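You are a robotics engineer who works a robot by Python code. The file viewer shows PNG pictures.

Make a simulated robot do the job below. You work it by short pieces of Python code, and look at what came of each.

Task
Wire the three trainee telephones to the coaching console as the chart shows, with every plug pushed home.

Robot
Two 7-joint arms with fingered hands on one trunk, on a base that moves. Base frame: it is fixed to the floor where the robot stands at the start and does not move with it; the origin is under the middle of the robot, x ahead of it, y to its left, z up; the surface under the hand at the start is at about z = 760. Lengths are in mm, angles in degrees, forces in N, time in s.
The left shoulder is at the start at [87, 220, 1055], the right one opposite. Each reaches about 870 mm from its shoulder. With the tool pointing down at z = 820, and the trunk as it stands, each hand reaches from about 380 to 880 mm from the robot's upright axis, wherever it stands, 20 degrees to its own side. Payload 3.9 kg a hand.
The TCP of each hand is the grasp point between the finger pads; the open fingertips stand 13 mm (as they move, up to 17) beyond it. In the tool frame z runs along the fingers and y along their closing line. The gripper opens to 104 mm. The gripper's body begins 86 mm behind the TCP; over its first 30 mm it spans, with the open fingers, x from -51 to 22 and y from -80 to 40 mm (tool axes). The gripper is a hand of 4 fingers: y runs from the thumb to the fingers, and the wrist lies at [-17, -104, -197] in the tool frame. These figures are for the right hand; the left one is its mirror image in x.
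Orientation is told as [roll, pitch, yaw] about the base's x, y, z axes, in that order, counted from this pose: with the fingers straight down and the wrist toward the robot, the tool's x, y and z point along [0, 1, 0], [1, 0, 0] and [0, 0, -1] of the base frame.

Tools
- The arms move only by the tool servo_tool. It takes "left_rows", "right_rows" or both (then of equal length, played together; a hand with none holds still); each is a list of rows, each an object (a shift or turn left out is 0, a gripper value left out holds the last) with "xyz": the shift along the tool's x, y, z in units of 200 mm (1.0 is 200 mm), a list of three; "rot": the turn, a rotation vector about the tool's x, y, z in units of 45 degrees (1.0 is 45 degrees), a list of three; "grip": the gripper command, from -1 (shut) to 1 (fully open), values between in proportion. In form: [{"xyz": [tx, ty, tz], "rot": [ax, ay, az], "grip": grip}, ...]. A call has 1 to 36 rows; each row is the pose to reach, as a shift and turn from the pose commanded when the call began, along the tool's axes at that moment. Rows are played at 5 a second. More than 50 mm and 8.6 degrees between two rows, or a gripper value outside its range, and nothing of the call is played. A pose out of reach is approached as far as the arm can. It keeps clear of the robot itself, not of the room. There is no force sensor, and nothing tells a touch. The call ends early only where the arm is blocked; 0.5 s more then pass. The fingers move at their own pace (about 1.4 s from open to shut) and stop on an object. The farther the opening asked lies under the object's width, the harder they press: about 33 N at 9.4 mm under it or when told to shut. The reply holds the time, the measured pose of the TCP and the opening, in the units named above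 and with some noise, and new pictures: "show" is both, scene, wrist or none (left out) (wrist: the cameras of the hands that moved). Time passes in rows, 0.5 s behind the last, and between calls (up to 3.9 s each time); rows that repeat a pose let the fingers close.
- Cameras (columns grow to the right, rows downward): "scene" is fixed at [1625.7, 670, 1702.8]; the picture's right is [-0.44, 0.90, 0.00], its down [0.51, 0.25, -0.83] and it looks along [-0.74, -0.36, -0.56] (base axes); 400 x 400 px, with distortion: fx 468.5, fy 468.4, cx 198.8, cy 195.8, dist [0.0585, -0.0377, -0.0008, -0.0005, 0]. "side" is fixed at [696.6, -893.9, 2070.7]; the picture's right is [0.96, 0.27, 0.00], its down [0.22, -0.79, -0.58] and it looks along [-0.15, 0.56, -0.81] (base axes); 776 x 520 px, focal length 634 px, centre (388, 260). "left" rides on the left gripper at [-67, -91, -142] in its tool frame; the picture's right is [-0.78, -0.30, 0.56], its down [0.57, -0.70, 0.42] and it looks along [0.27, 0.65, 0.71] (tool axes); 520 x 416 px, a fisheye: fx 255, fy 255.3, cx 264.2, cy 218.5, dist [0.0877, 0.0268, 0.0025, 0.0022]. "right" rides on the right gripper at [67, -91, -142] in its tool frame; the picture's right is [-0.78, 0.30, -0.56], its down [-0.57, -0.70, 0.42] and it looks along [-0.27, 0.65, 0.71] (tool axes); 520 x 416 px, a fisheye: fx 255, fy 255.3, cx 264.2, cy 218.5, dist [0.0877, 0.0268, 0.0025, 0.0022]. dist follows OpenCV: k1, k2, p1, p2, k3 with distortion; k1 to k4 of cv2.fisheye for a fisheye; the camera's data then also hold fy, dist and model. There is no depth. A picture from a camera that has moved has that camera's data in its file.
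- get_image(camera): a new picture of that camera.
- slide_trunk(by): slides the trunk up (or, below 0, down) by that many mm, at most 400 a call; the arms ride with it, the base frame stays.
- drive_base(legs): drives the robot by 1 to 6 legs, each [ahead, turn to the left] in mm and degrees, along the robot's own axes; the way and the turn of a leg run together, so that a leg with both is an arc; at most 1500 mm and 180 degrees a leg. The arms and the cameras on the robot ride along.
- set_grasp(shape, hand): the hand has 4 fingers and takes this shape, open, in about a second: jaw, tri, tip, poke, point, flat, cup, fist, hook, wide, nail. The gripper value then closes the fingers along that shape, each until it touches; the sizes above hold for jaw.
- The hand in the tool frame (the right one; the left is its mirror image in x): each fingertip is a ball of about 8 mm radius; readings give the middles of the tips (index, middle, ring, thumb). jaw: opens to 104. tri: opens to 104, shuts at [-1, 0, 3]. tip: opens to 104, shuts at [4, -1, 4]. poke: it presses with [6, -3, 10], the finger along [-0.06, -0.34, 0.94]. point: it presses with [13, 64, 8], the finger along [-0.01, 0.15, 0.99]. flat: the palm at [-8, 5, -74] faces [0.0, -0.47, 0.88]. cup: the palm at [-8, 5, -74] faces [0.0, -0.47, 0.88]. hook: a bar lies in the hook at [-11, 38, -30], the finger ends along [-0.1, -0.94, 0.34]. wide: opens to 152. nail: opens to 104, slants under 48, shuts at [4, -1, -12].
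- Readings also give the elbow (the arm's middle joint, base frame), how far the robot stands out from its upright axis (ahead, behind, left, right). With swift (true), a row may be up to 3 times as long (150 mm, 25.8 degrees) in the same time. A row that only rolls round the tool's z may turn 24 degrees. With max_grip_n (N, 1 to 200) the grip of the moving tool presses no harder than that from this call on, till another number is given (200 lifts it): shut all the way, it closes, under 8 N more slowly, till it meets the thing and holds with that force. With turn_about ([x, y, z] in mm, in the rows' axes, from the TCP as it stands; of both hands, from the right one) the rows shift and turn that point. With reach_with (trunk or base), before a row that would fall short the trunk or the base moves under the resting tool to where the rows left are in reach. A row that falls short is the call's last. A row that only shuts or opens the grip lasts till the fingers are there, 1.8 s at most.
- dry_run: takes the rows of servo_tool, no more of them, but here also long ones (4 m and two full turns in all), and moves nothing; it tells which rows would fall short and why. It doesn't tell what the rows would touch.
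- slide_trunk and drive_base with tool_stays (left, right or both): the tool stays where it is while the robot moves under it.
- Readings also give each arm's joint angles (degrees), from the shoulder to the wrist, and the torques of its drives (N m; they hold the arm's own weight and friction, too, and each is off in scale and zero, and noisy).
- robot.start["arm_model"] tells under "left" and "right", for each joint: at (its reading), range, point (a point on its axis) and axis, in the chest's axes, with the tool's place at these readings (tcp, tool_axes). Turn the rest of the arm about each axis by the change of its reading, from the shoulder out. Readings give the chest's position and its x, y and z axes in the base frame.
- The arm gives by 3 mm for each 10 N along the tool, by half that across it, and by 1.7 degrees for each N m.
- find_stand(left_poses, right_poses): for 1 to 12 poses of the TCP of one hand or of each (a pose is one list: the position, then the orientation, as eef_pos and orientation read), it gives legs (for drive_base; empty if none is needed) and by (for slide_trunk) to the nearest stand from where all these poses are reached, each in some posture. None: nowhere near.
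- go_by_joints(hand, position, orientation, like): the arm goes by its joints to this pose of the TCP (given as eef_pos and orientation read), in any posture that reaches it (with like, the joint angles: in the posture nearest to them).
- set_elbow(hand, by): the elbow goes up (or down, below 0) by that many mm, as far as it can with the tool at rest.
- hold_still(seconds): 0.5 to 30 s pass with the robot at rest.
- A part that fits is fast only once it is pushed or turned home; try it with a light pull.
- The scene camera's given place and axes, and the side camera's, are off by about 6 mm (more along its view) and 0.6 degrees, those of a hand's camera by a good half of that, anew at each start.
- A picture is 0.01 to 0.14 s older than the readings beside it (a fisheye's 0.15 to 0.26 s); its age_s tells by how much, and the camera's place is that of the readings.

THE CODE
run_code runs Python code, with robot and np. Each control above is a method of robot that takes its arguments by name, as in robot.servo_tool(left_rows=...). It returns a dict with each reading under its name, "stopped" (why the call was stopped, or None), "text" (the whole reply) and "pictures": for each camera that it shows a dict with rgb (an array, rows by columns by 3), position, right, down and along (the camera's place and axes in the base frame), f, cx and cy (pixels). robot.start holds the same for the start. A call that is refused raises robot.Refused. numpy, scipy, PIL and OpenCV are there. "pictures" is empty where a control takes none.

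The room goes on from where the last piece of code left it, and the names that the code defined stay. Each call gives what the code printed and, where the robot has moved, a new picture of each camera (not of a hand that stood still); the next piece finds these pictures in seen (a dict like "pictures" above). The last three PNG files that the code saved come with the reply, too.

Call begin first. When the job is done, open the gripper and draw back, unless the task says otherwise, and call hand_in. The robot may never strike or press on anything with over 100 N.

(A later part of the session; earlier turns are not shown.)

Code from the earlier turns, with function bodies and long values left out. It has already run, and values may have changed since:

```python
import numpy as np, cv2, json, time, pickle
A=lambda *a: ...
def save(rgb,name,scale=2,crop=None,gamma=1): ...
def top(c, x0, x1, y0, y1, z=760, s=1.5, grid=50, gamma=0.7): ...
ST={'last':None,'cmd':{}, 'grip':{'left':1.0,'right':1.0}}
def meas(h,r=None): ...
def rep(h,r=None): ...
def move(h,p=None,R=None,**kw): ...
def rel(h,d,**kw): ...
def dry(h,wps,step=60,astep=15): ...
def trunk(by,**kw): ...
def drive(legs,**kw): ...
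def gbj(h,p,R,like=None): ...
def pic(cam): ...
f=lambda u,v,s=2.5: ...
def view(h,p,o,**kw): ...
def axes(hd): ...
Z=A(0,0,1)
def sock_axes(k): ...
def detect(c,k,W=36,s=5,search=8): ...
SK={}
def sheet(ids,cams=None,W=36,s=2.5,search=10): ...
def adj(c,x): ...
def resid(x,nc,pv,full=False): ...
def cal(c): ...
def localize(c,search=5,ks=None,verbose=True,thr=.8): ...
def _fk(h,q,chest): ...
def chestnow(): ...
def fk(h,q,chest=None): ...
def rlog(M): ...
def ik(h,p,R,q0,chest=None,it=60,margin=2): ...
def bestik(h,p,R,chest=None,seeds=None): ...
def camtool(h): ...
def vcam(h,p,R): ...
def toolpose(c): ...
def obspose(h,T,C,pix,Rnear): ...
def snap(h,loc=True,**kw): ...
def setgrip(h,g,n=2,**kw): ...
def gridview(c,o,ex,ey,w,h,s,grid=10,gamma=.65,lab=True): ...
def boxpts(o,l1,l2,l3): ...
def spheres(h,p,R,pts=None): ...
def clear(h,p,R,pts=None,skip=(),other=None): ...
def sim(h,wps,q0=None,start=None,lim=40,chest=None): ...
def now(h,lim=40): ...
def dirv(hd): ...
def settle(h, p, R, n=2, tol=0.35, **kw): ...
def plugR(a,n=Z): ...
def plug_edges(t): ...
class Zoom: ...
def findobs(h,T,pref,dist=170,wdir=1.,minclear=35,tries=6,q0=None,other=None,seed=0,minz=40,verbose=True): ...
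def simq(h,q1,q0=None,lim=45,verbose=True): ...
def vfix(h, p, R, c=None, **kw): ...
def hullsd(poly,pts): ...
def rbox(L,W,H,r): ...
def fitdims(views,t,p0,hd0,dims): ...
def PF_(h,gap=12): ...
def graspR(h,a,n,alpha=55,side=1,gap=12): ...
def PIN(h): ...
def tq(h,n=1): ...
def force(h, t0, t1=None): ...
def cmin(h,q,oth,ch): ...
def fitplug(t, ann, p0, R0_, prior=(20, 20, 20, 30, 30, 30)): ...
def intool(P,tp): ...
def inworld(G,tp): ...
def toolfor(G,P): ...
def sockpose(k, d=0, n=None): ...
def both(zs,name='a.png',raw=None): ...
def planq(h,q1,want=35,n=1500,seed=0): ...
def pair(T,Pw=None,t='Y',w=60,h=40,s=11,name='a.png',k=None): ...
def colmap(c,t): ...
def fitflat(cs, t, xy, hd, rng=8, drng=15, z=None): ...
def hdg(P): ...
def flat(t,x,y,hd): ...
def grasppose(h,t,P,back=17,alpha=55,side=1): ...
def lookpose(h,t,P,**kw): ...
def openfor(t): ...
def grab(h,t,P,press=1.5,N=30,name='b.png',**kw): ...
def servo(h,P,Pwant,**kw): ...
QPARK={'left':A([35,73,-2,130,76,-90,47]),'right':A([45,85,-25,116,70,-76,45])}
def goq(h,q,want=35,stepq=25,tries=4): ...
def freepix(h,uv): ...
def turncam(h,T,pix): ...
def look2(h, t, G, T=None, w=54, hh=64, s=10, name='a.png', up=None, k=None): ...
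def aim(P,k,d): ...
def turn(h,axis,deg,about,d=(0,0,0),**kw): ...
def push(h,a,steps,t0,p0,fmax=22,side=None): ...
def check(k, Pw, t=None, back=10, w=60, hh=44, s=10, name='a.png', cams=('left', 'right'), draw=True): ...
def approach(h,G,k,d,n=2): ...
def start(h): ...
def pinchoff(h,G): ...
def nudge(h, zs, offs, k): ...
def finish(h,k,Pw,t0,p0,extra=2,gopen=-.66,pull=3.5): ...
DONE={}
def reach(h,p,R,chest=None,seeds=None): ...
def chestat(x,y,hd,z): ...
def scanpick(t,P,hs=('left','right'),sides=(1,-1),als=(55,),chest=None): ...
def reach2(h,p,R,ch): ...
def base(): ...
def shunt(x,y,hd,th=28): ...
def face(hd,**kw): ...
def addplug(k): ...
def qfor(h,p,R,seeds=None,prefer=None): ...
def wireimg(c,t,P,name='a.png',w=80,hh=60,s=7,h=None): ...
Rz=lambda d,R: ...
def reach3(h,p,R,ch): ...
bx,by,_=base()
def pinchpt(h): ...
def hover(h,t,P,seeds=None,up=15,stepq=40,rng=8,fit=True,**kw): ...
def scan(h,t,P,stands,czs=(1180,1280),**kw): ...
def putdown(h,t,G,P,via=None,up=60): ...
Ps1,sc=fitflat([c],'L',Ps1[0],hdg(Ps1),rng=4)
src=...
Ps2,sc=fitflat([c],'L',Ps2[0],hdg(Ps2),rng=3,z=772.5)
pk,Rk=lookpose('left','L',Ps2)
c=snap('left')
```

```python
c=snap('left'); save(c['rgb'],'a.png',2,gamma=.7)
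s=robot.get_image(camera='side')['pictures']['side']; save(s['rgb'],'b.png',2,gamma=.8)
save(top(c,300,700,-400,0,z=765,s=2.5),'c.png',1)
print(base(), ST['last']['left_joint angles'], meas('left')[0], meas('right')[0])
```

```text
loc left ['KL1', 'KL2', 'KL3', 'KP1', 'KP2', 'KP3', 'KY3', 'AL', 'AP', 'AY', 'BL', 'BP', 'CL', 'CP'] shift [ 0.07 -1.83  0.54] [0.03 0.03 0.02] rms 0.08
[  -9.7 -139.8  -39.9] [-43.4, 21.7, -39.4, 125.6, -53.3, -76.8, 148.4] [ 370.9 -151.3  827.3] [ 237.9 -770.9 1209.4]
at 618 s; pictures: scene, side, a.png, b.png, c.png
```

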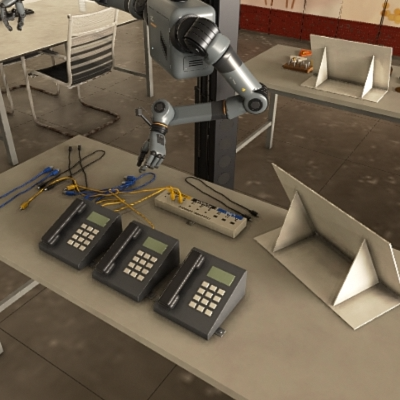

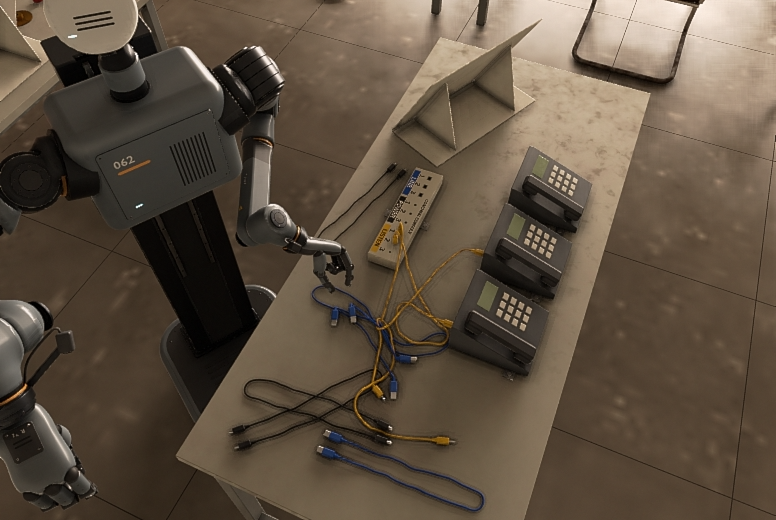

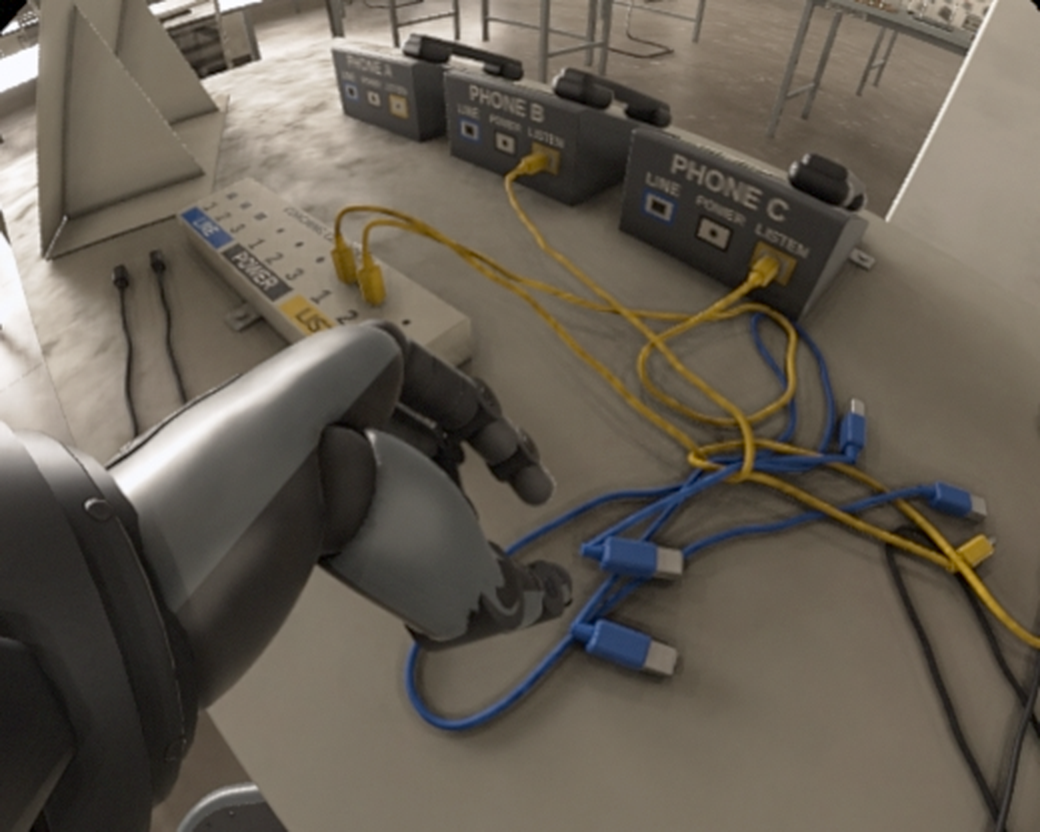

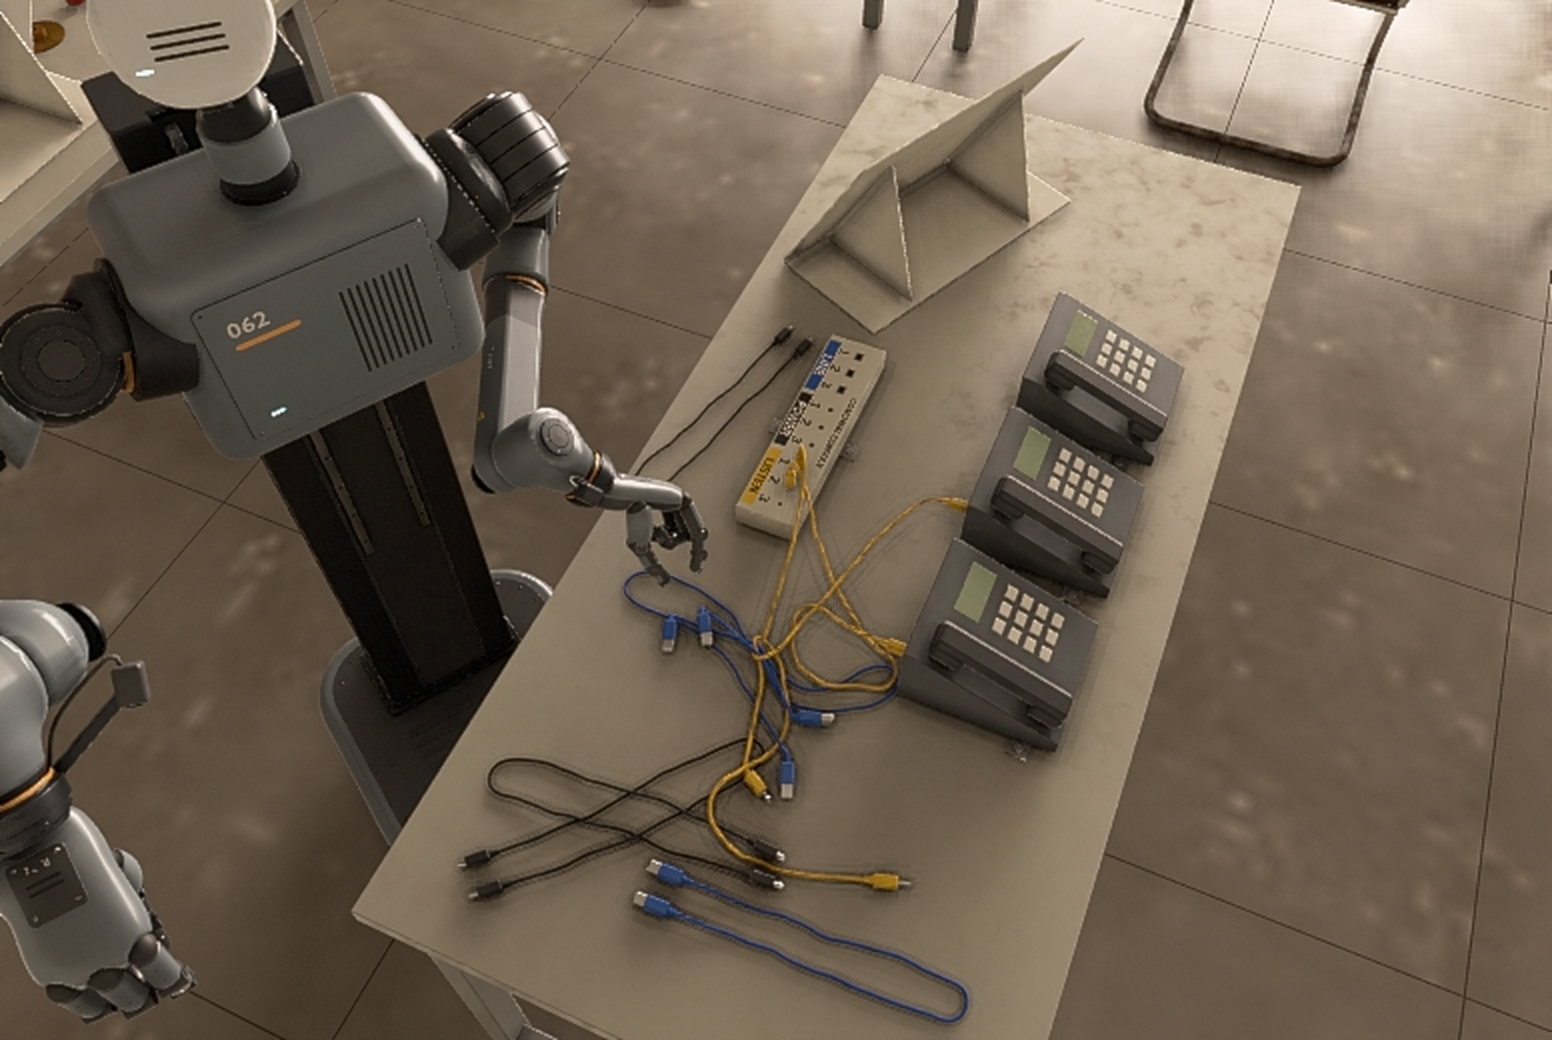

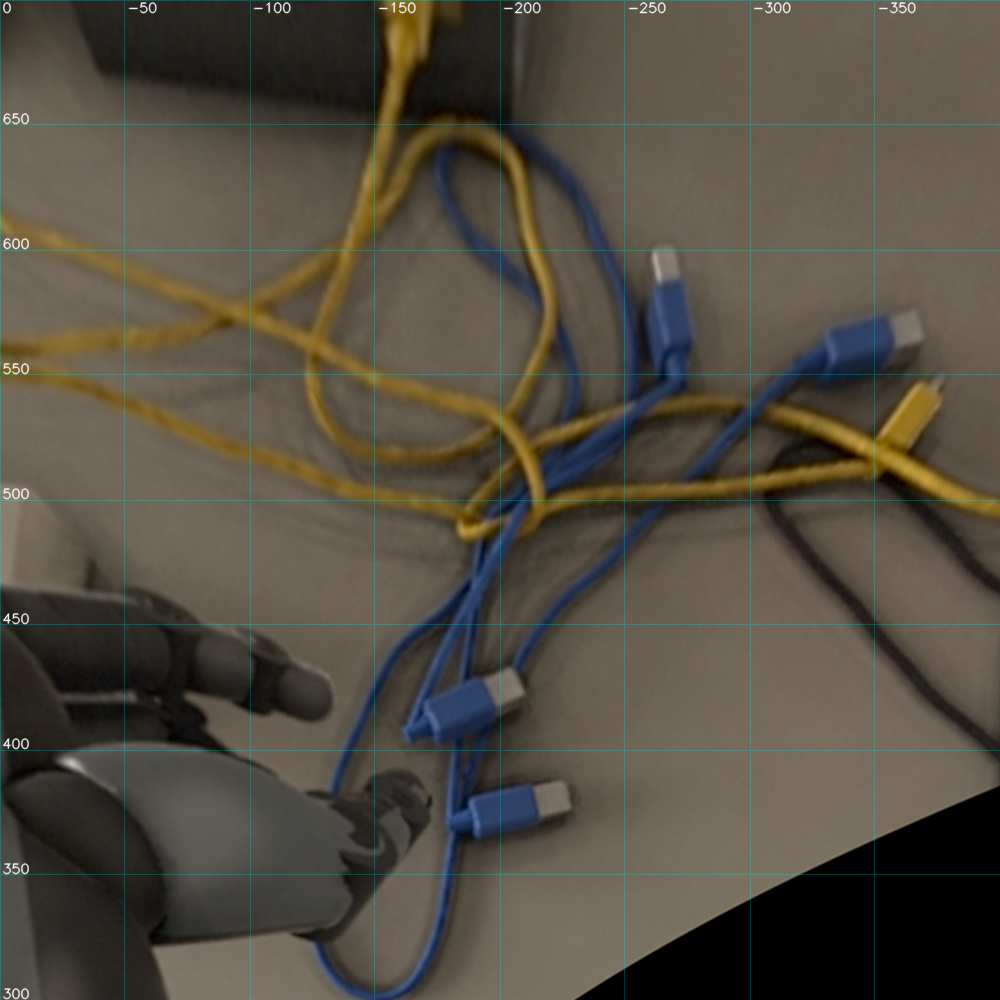

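```python
import inspect
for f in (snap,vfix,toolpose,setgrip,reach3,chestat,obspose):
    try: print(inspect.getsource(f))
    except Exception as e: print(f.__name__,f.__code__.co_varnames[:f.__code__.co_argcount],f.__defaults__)
s=pic('side'); save(top(s,150,1000,-720,60,z=764,s=1.4),'a.png',1)
print(DONE.keys(), SK['BY'], SK['KY3'], QPARK)
```

```text
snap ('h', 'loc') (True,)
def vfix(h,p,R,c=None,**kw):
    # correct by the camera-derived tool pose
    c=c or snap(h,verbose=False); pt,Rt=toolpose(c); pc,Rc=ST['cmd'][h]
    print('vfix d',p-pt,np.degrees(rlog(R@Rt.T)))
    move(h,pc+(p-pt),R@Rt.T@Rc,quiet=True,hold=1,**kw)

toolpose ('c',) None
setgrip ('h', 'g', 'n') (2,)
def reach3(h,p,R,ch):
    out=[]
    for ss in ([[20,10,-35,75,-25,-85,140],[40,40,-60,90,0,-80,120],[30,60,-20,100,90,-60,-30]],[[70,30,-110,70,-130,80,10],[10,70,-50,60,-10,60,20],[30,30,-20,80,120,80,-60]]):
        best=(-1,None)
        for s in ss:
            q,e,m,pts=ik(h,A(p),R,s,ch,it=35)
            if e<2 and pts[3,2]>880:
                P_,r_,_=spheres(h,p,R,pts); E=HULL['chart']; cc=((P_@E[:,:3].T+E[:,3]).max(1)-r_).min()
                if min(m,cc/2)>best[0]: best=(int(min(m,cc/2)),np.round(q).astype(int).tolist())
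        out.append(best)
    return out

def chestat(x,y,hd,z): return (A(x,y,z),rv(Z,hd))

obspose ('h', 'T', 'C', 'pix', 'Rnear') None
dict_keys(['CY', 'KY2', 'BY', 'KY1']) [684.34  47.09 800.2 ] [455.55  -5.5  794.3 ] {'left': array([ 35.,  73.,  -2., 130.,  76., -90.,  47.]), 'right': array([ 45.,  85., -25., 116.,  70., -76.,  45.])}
at 618 s; pictures: a.png
```

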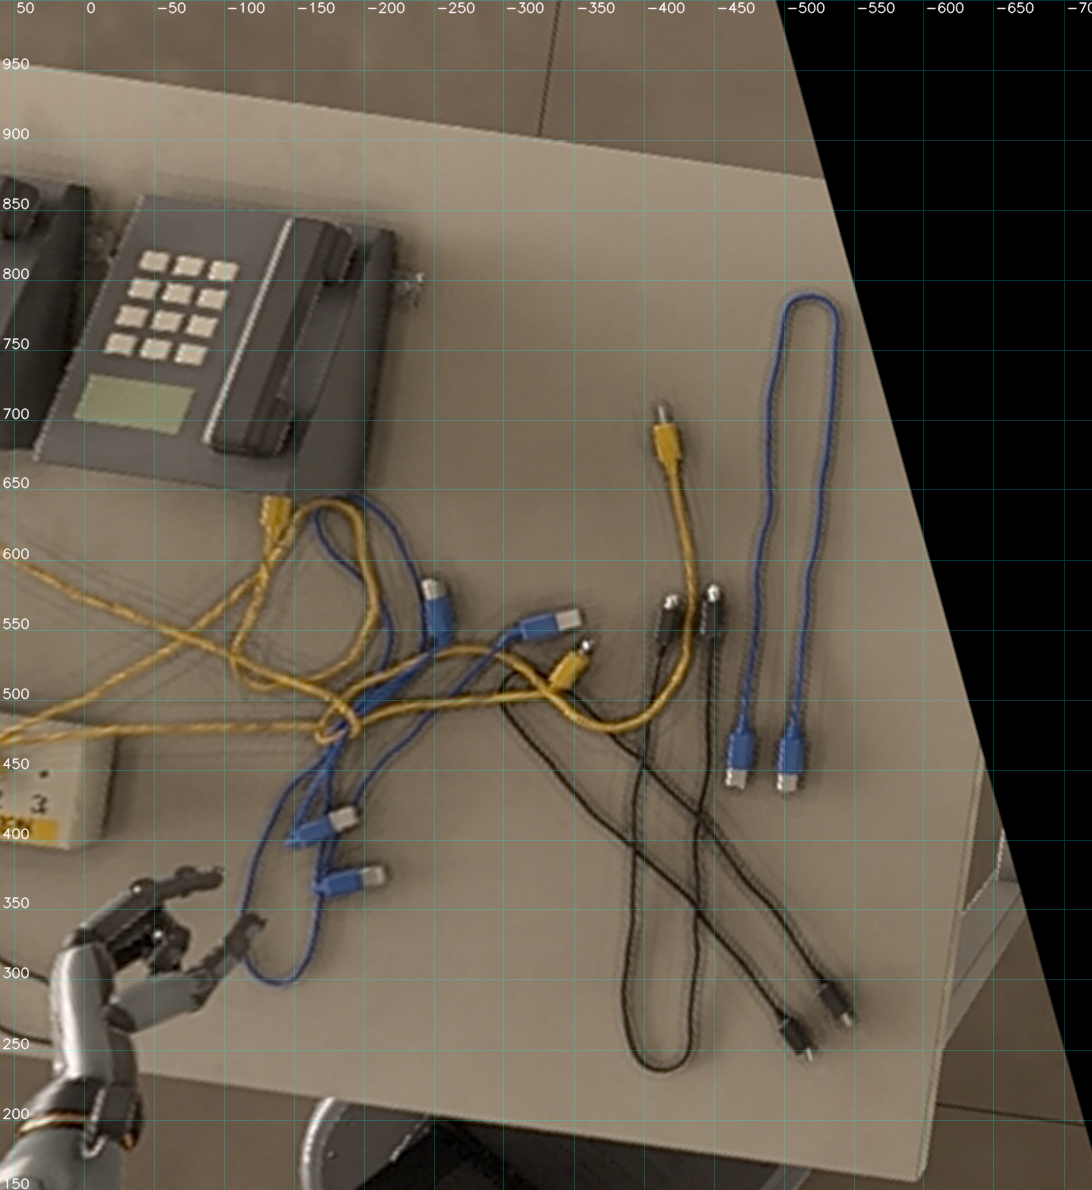

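```python
Pq,sc=fitflat([c],'L',(563,-357),-80,rng=8); wireimg(c,'L',Pq,w=100,hh=70,s=6)
stands=[(-9.7,-139.8,-40),(-9.7,-139.8,-60),(-9.7,-139.8,-75),(10,-240,-78)]
scan('left','L',Pq,stands)
Pe=(A(880,-600,830),plugR(dirv(-50))); Gq=intool(Pq,grasppose('left','L',Pq)); pe,Re=toolfor(Gq,Pe)
for st in stands:
    for cz in (1130,1200,1280): print(st,cz,reach3('left',pe,Re,chestat(*st,cz)))
print(ST['last']['text'][-900:])
```

```text
flat fit [ 559.38 -350.84  -72.72] score 0.82
left {'table': (14, 'hand11')}
  [-10.0, -140.0, -40.0] 1180 [(38, [0, 22, -31, 105, -21, -75, 123]), (31, [-4, 9, -22, 104, -29, -71, 112])]
  [-10.0, -140.0, -40.0] 1280 [(38, [0, 19, -33, 87, -27, -61, 133]), (28, [-5, 5, -21, 85, -36, -55, 121])]
  [-10.0, -140.0, -60.0] 1180 [(27, [-22, 10, -6, 116, -27, -69, 114]), (27, [-22, 8, -5, 116, -28, -68, 112])]
  [-10.0, -140.0, -60.0] 1280 [(36, [-21, 22, -15, 99, -29, -59, 136]), (26, [-21, 4, -3, 98, -36, -53, 120])]
  [-10.0, -140.0, -75.0] 1180 [(21, [-36, 6, 8, 123, -25, -65, 116]), (5, [20, 104, -70, 126, -158, 65, 10])]
  [-10.0, -140.0, -75.0] 1280 [(30, [-36, 19, -3, 104, -29, -55, 140]), (-1, None)]
  [10, -240, -78] 1180 [(9, [-56, -4, 13, 130, -20, -50, 112]), (-1, None)]
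  [10, -240, -78] 1280 [(17, [-49, -5, 14, 110, -31, -37, 120]), (-1, None)]
(-9.7, -139.8, -40) 1130 [(-1, None), (-1, None)]
(-9.7, -139.8, -40) 1200 [(-1, None), (-1, None)]
(-9.7, -139.8, -40) 1280 [(-1, None), (-1, None)]
(-9.7, -139.8, -60) 1130 [(-1, None), (-1, None)]
(-9.7, -139.8, -60) 1200 [(-1, None), (-1, None)]
(-9.7, -139.8, -60) 1280 [(-1, None), (-1, None)]
(-9.7, -139.8, -75) 1130 [(-1, None), (-1, None)]
(-9.7, -139.8, -75) 1200 [(-1, None), (-1, None)]
(-9.7, -139.8, -75) 1280 [(-1, None), (-1, None)]
(10, -240, -78) 1130 [(36, [21, 45, 13, 59, -5, -78, 125]), (47, [65, 86, -99, 50, -106, 54, -38])]
(10, -240, -78) 1200 [(41, [21, 43, 9, 49, -6, -69, 131]), (38, [58, 76, -101, 40, -102, 48, -37])]
(10, -240, -78) 1280 [(25, [27, 48, -26, 31, 15, -54, 147]), (34, [35, 30, 70, 41, 129, 49, -79])]
t_fingertips: [[-7.5, 19.1, 4.0], [11.4, -3.9, -45.6], [29.7, -7.6, -53.6], [0.4, -20.2, 3.7]]
left_joint angles: [-43.4, 21.7, -39.4, 125.6, -53.3, -76.8, 148.4]
left_joint torques: [-2.09, 0.66, -1.58, 6.97, -1.31, -0.06, -0.28]
left_elbow: [81.5, 167.6, 1046.4]
right_eef_pos: [237.9, -770.9, 1209.4]
right_orientation: [-0.2, -3.9, -42.7]
right_finger_gap: 15.2
right_shape: tip
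right_fingertips: [[8.6, 14.6, 4.2], [-11.1, -4.1, -45.6], [-30.3, -6.5, -53.6], [0.3, -17.4, 2.8]]
right_joint angles: [44.6, 83.9, -24.0, 115.8, 69.3, -77.0, 44.8]
right_joint torques: [12.48, 5.94, 8.91, -0.43, -1.5, 0.46, -0.07]
right_elbow: [-182.3, -636.7, 1271.4]
trunk travel left (down, up): [-709.0, 231.0]
robot x, y, heading: [-9.7, -139.8, -39.9]
stands out: [640.0, 243.0, 361.0, 562.0]
chest position: [-11.1, -137.0, 1256.5]
chest axes: [[0.765, -0.644, 0.0], [0.644, 0.765, 0.0], [-0.0001, 0.0, 1.0]]
at 618 s; pictures: a.png
```

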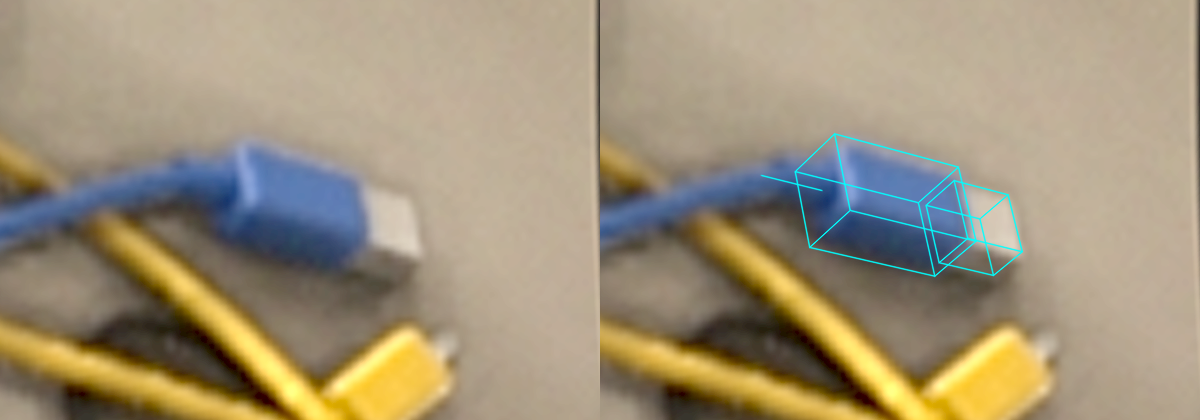

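```python
rel('left',(0,0,150),quiet=True)
drive([[0,-33.],[80,0]])
Pq,c=hover('left','L',Pq,seeds=[[-40,10,0,105,-29,-50,130]])
save(c['rgb'],'b.png',2,gamma=.7)
```

```text
!! STOP None t: 619.3
left_eef_pos: [371.0, -151.5, 930.0]
left_orientation: [-34.6, 7.0, 52.0]
left_finger_gap: 24.2
left_shape: tip
left_fingertips: [[-7.5, 19.1, 4.0], [11.4, -3.9, -45.6], [29.7, -7.6, -53.6], [0.4, -20.2, 3.7]]
left_joint angles: [-44.2, 20.8, -42.8, 142.9, -54.8, -88.3, 135.2]
left_joint torques: [-1.62, 0.76, -1.89, 6.76, -1.35, 0.24, -0.16]
left_elbow: [70.9, 167.5, 1051.7]
left hand ou
left t 619.3 pos [ 371.  -151.5  930. ] rpy [-34.6   7.   52. ] gap 24.2 err [  1.03   0.43 -47.14] [-0.04 -0.18 -0.2 ] 
   q [-44.2  20.8 -42.8 142.9 -54.8 -88.3 135.2] elbow [  70.9  167.5 1051.7] stopped None
Traceback (most recent call last):
  File "code102", line 1, in <module>
    rel('left',(0,0,150),quiet=True)
    ~~~^^^^^^^^^^^^^^^^^^^^^^^^^^^^^
RuntimeError: stopped
at 619 s; pictures: scene, left, side
```

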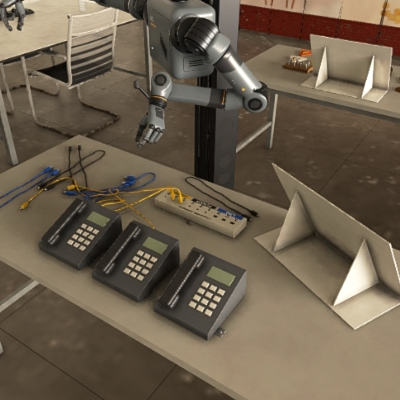

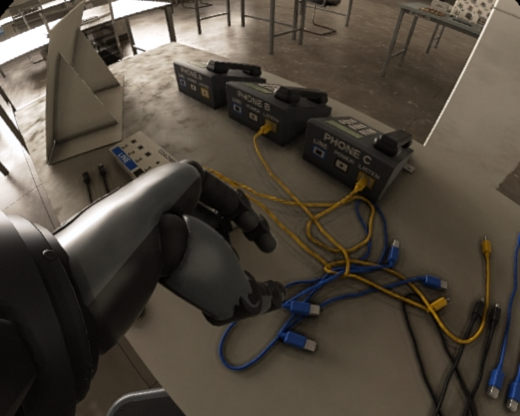

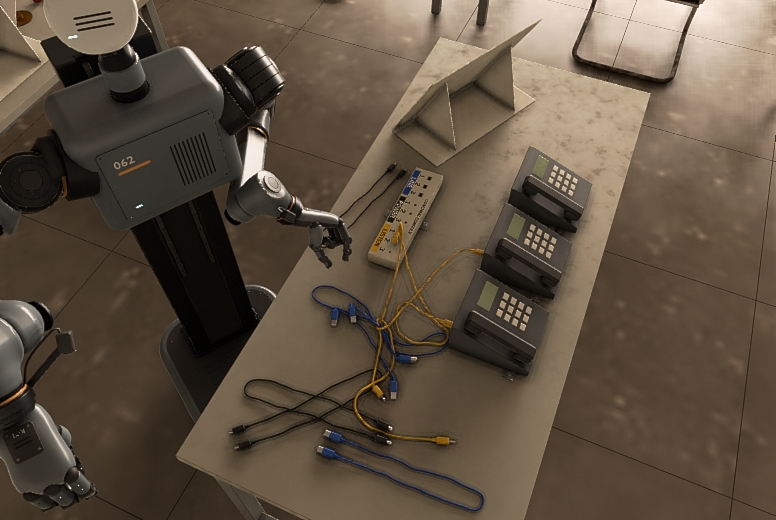

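```python
rel('left',(30,-30,0),quiet=True)
drive([[0,-33.],[70,0]])
Pq,c=hover('left','L',Pq,seeds=[[-40,10,0,105,-29,-50,130]])
save(c['rgb'],'b.png',2,gamma=.7)
```

```text
base [9.6, -204.4, -73.2] None
qfor [-56.   1.   9. 141. -18. -60. 108.] margin 3
goq vias 0 clear -23
left t 627.0 pos [ 541.  -291.5  908.4] rpy [-34.5   7.1  31.6] gap 24.3 err [ 0.78 -0.05  0.84] [-0.06 -0.    0.02] 
   q [-57.    2.3   8.9 141.4 -18.3 -59.8 110.1] elbow [ 157.3   15.7 1075.6] stopped None
left clear {}
left clear {}
loc left ['BL', 'BP', 'CL', 'CP'] shift [ 0.31 -0.91  0.38] [ 0.04 -0.03 -0.05] rms 0.04
flat fit [ 559.55 -351.17  -73.69] score 0.85
at 629 s; pictures: scene, right, left, side, a.png, b.png
```

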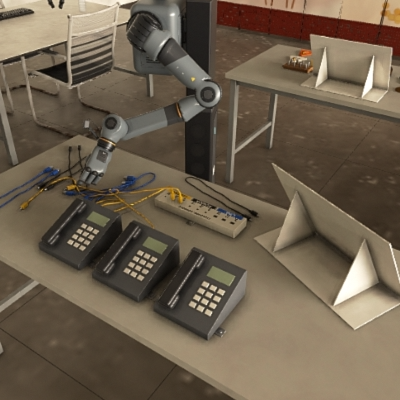

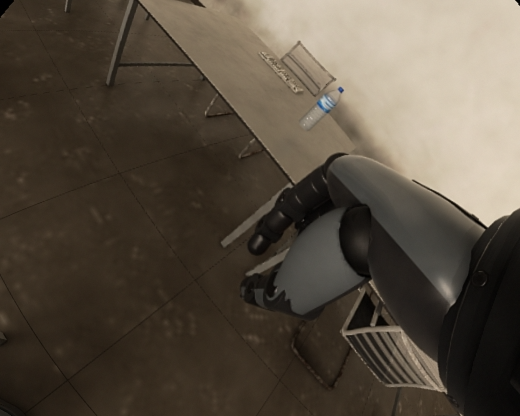

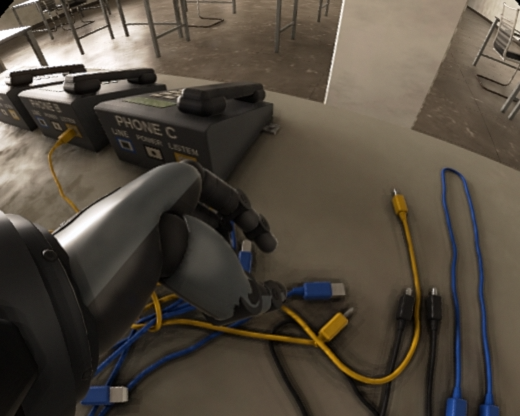

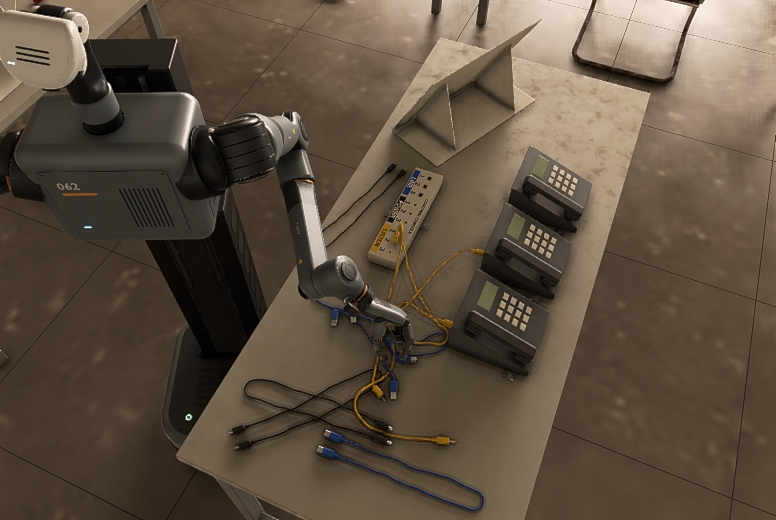

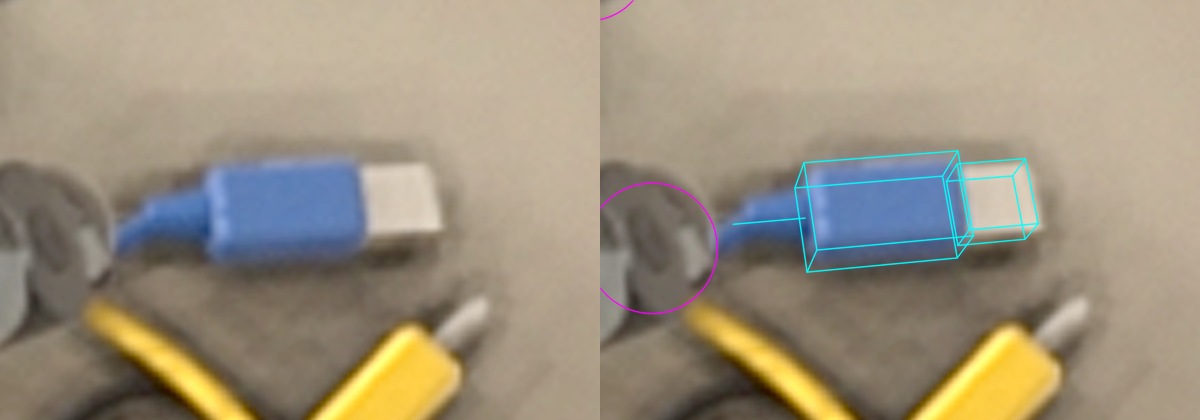

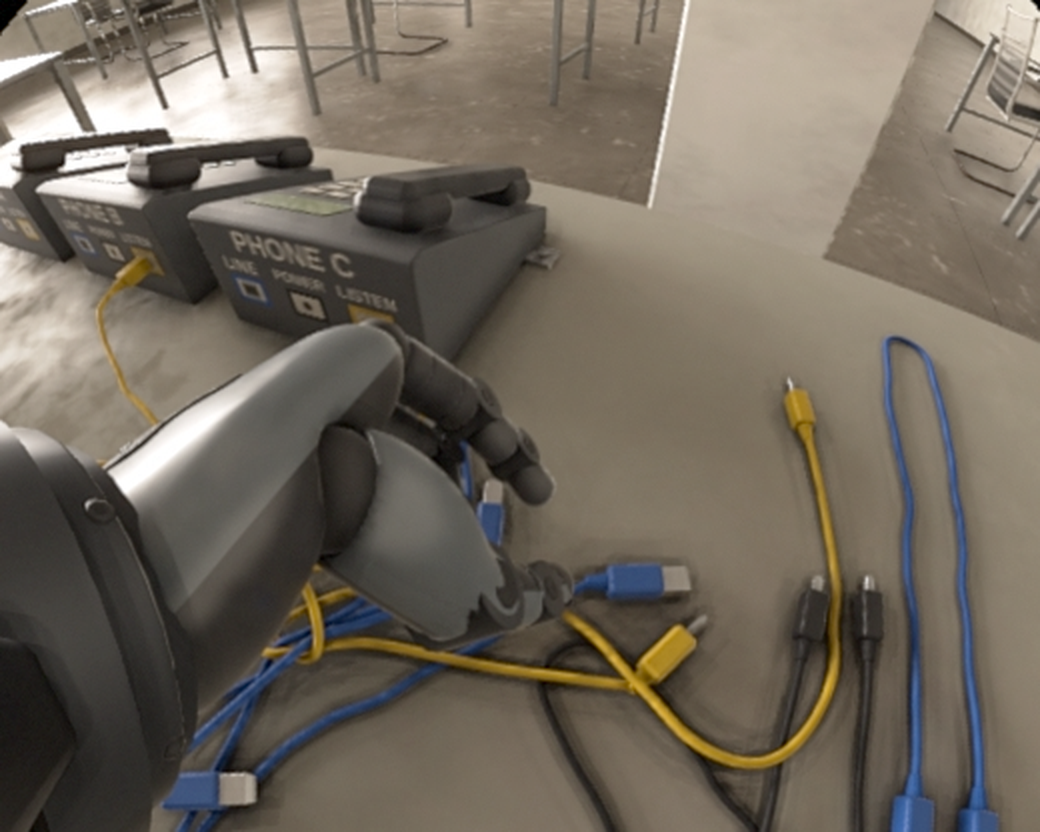

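```python
Pq=(Pq[0]+A(0.3,0,0.5),plugR(dirv(-75.5)))
G=grab('left','L',Pq,back=15,press=1.0,lift=20)
```

```text
vfix d [ 13.97 -39.92 -29.6 ] [-0.07  0.11 -2.93]
vfix d [ -0.71   0.37 -15.58] [-0.03  0.13  0.01]
vfix d [ 0.17 -0.83 -4.83] [ 0.17 -0.28 -0.01]
F [-1.81  1.14  0.84]
tool off [-0.7  -0.39  0.7 ]
gaps 12.4 10.5 10.4
at 640 s; pictures: scene, left, side, b.png
```

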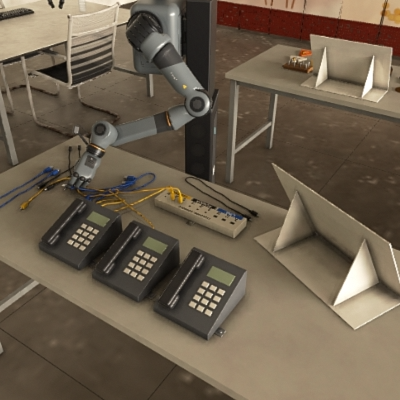

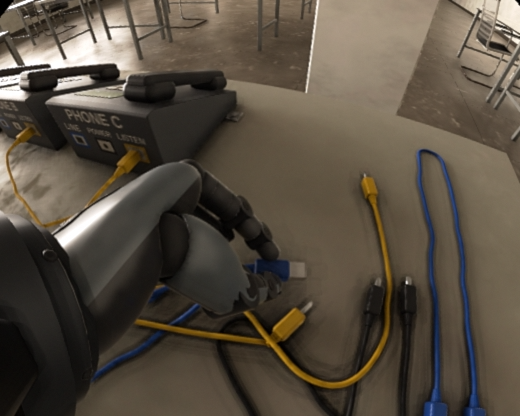

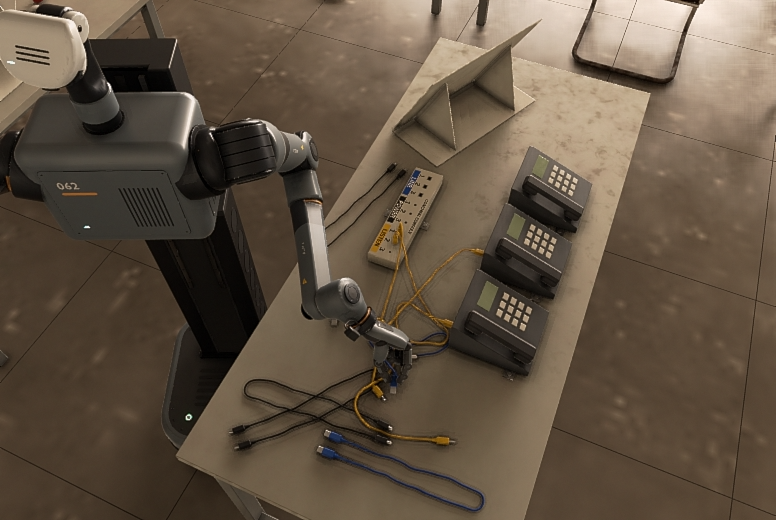

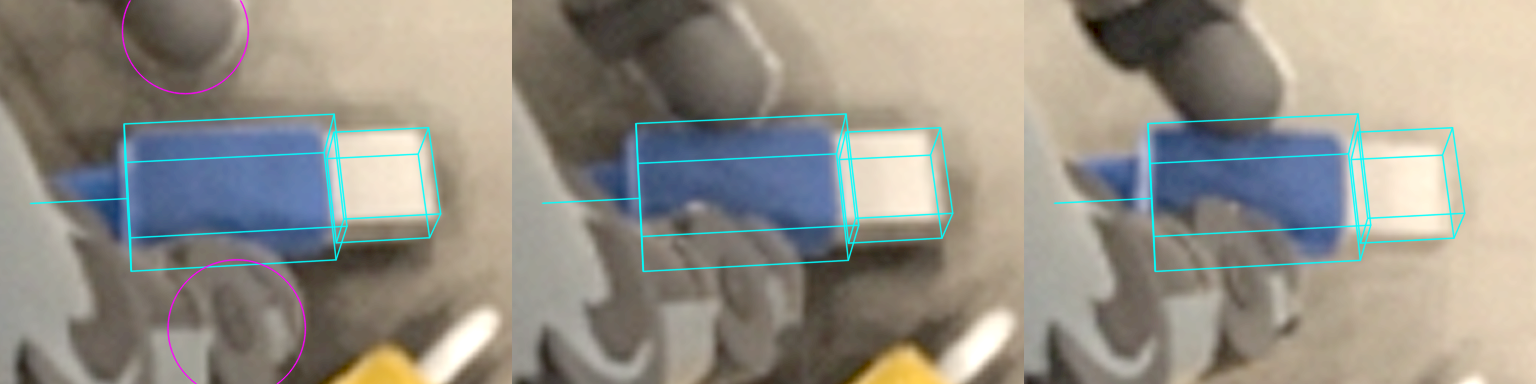

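```python
def sideview(x0=250,x1=750,y0=-500,y1=0,s=1.2,z=768): return top(pic('side'),x0,x1,y0,y1,z=z,s=s,grid=100)
def held(h,G): return inworld(G,ST['cmd'][h])
def carry(h,G,p,R=None,**kw):
    P=held(h,G); return move(h,*toolfor(G,(A(p),P[1] if R is None else R)),**kw)
P=held('left',G); print(P[0]); ims=[]
for d in (70,140,200):
    carry('left',G,A(P[0][0],P[0][1],800+d*.06)+dirv(-38)*d,plugR(dirv(-60 if d<100 else -48)),step=8,astep=3,quiet=True); ims.append(sideview())
rep('left'); save(np.hstack(ims),'a.png',1)
```

```text
[ 560.04 -351.03  795.01]
left t 646.1 pos [ 703.  -460.7  816.7] rpy [-34.5   7.1  56.2] gap 10.9 err [-0.3  -0.62  0.61] [-0.12  0.06 -0.1 ] 
   q [ -3.1  18.1  11.2  86.7 -24.5 -78.4 136.3] elbow [ 338.5 -189.   981.6] stopped None
at 646 s; pictures: scene, left, side, a.png
```

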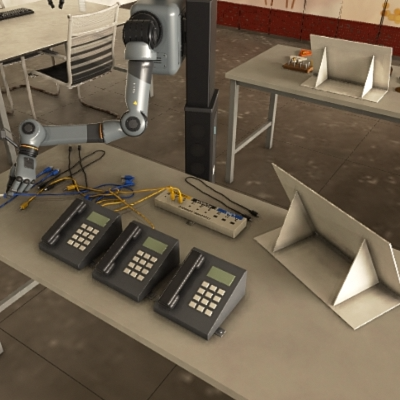

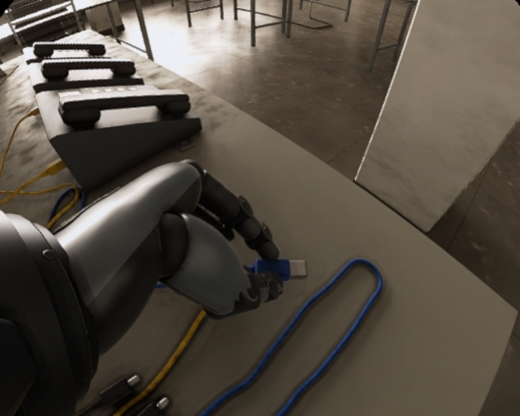

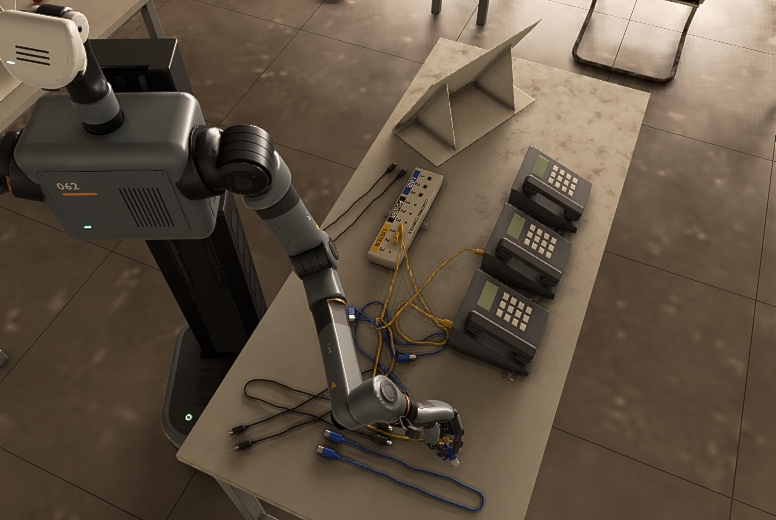

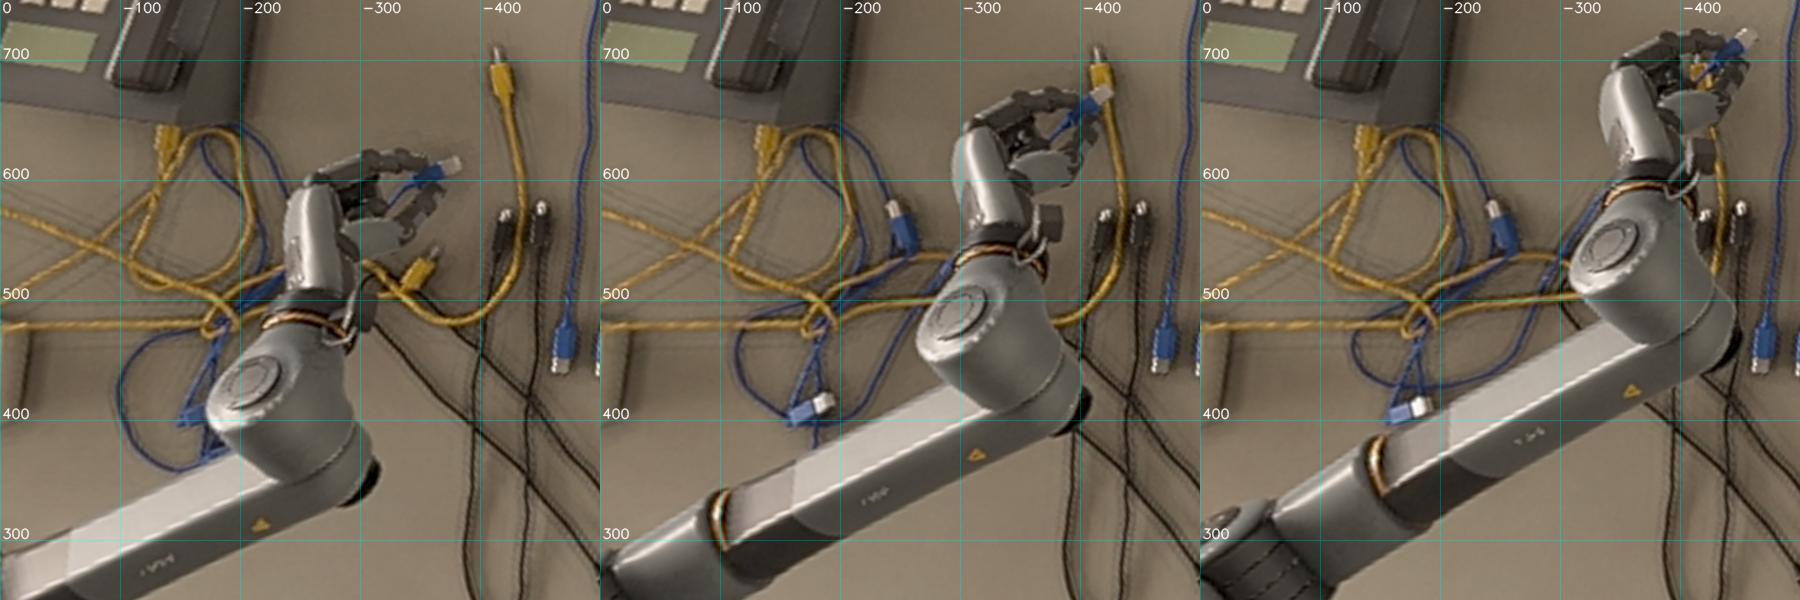

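```python
P0q=P[0].copy(); ims=[]
for d in (260,320,370):
    carry('left',G,A(P0q[0],P0q[1],800+d*.06)+dirv(-38)*d,plugR(dirv(-48)),step=7,astep=3,quiet=True); ims.append(sideview(350,700,-420,-70,s=1.8))
rep('left'); save(np.hstack(ims),'a.png',1)
```

```text
left t 652.3 pos [ 837.7 -564.7  827. ] rpy [-34.6   7.1  56.3] gap 10.3 err [0.44 0.04 0.71] [-0.18 -0.03  0.01] 
   q [ 34.5  32.4   5.4  29.1 -18.5 -59.6 139.5] elbow [ 431.9 -351.1 1081.4] stopped None
at 652 s; pictures: scene, left, side, a.png
```

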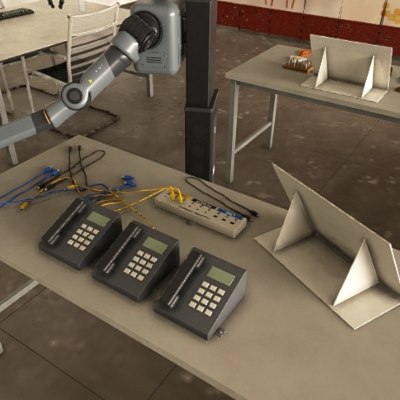

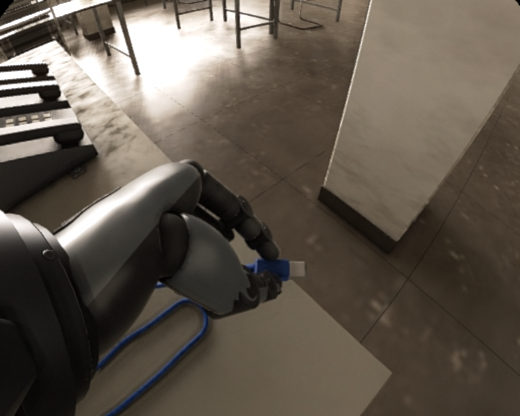

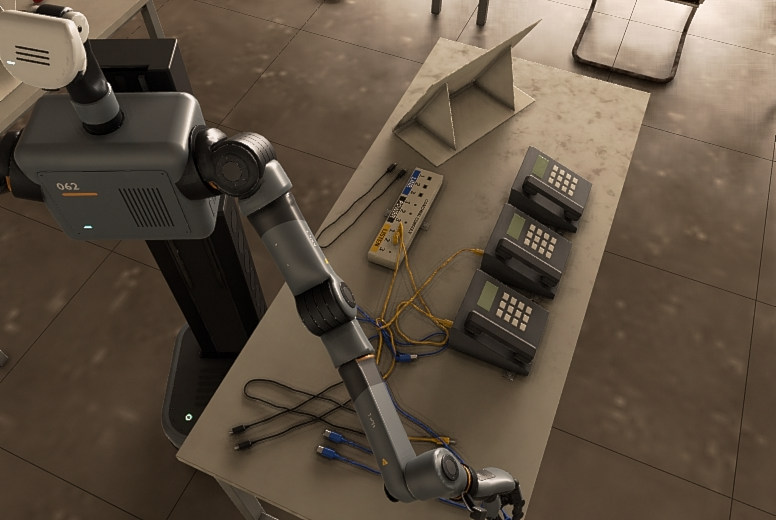

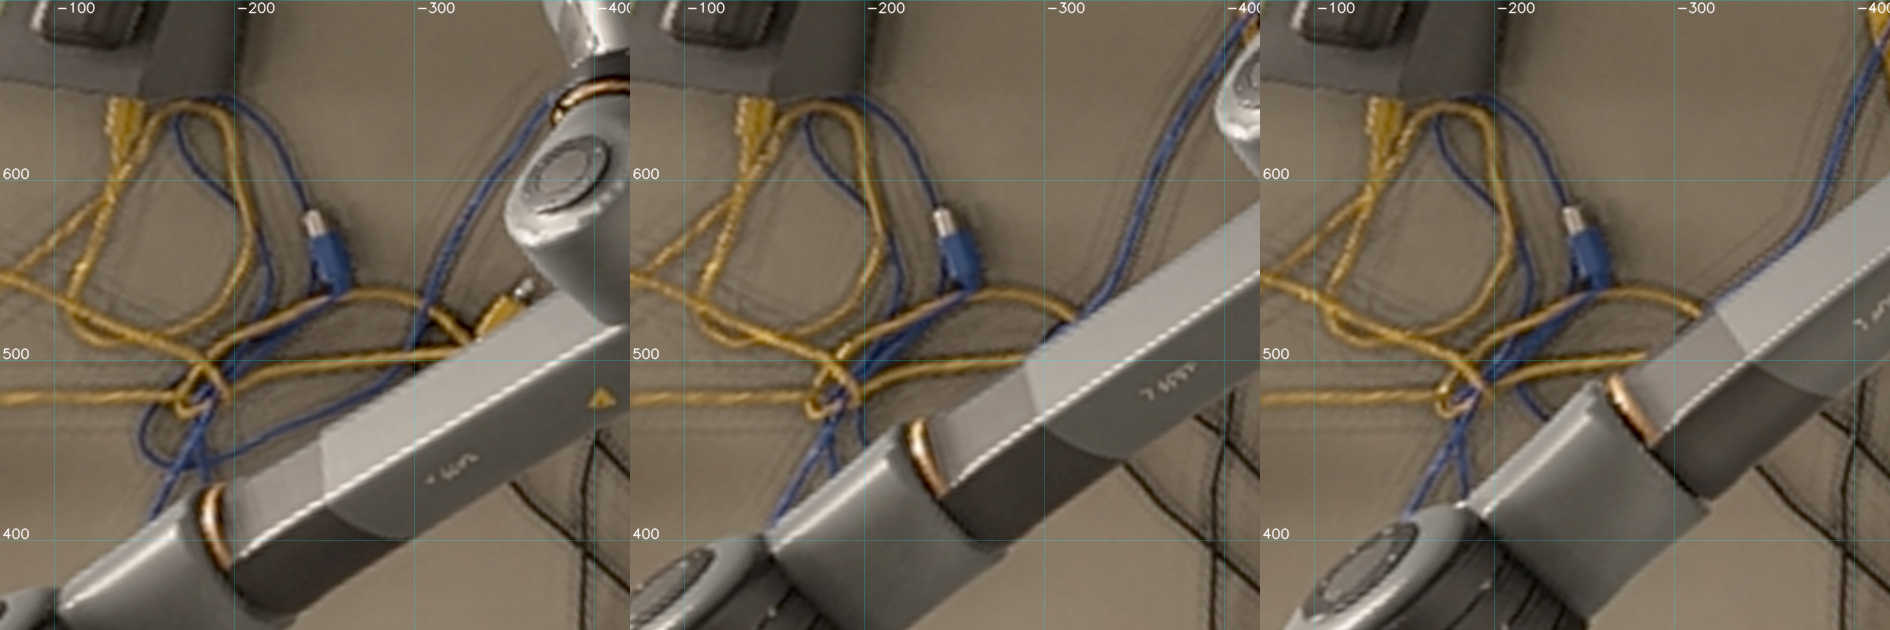

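```python
trunk(-90,tool_stays='left')
ims=[]
for d,pt,z in ((410,12,850),(450,25,880)):
    a=dirv(-45)*np.cos(np.radians(pt))+Z*np.sin(np.radians(pt))
    w=toolfor(G,(A(P0q[0],P0q[1],z)+dirv(-38)*d,plugR(a))); sim('left',[w])
    r=dry('left',[w])
    move('left',*w,step=7,astep=3,quiet=True); ims.append(sideview(350,700,-420,-70,s=1.8))
rep('left'); save(np.hstack(ims),'a.png',1)
```

```text
trunk [8.2, -203.3, 1166.6] None
sim left maxerr 0 minmargin 31 q [ 34.  34.  11.  43. -23. -65. 141.] {}
1 every row is in reach
left fingertips at the last pose, as now bent (base frame): [[881.0, -585.0, 851.0], [828.0, -561.0, 882.0], [811.0, -554.0, 872.0], [863.0, -604.0, 851.0]]
sim left maxerr 0 minmargin 16 q [ 39.  36.  10.  32. -32. -50. 156.] {}
1 every row is in reach
left fingertips at the last pose, as now bent (base frame): [[913.0, -610.0, 877.0], [855.0, -582.0, 895.0], [841.0, -577.0, 883.0], [894.0, -627.0, 876.0]]
left t 658.3 pos [ 899.2 -612.9  875.2] rpy [-59.   12.4  55.3] gap 10.4 err [-0.49  1.97 -0.03] [0.09 0.25 0.16] 
   q [ 37.6  37.4   4.7  33.3 -26.7 -52.1 157.2] elbow [ 447.6 -355.6 1012.9] stopped None
at 658 s; pictures: scene, right, left, side, a.png
```

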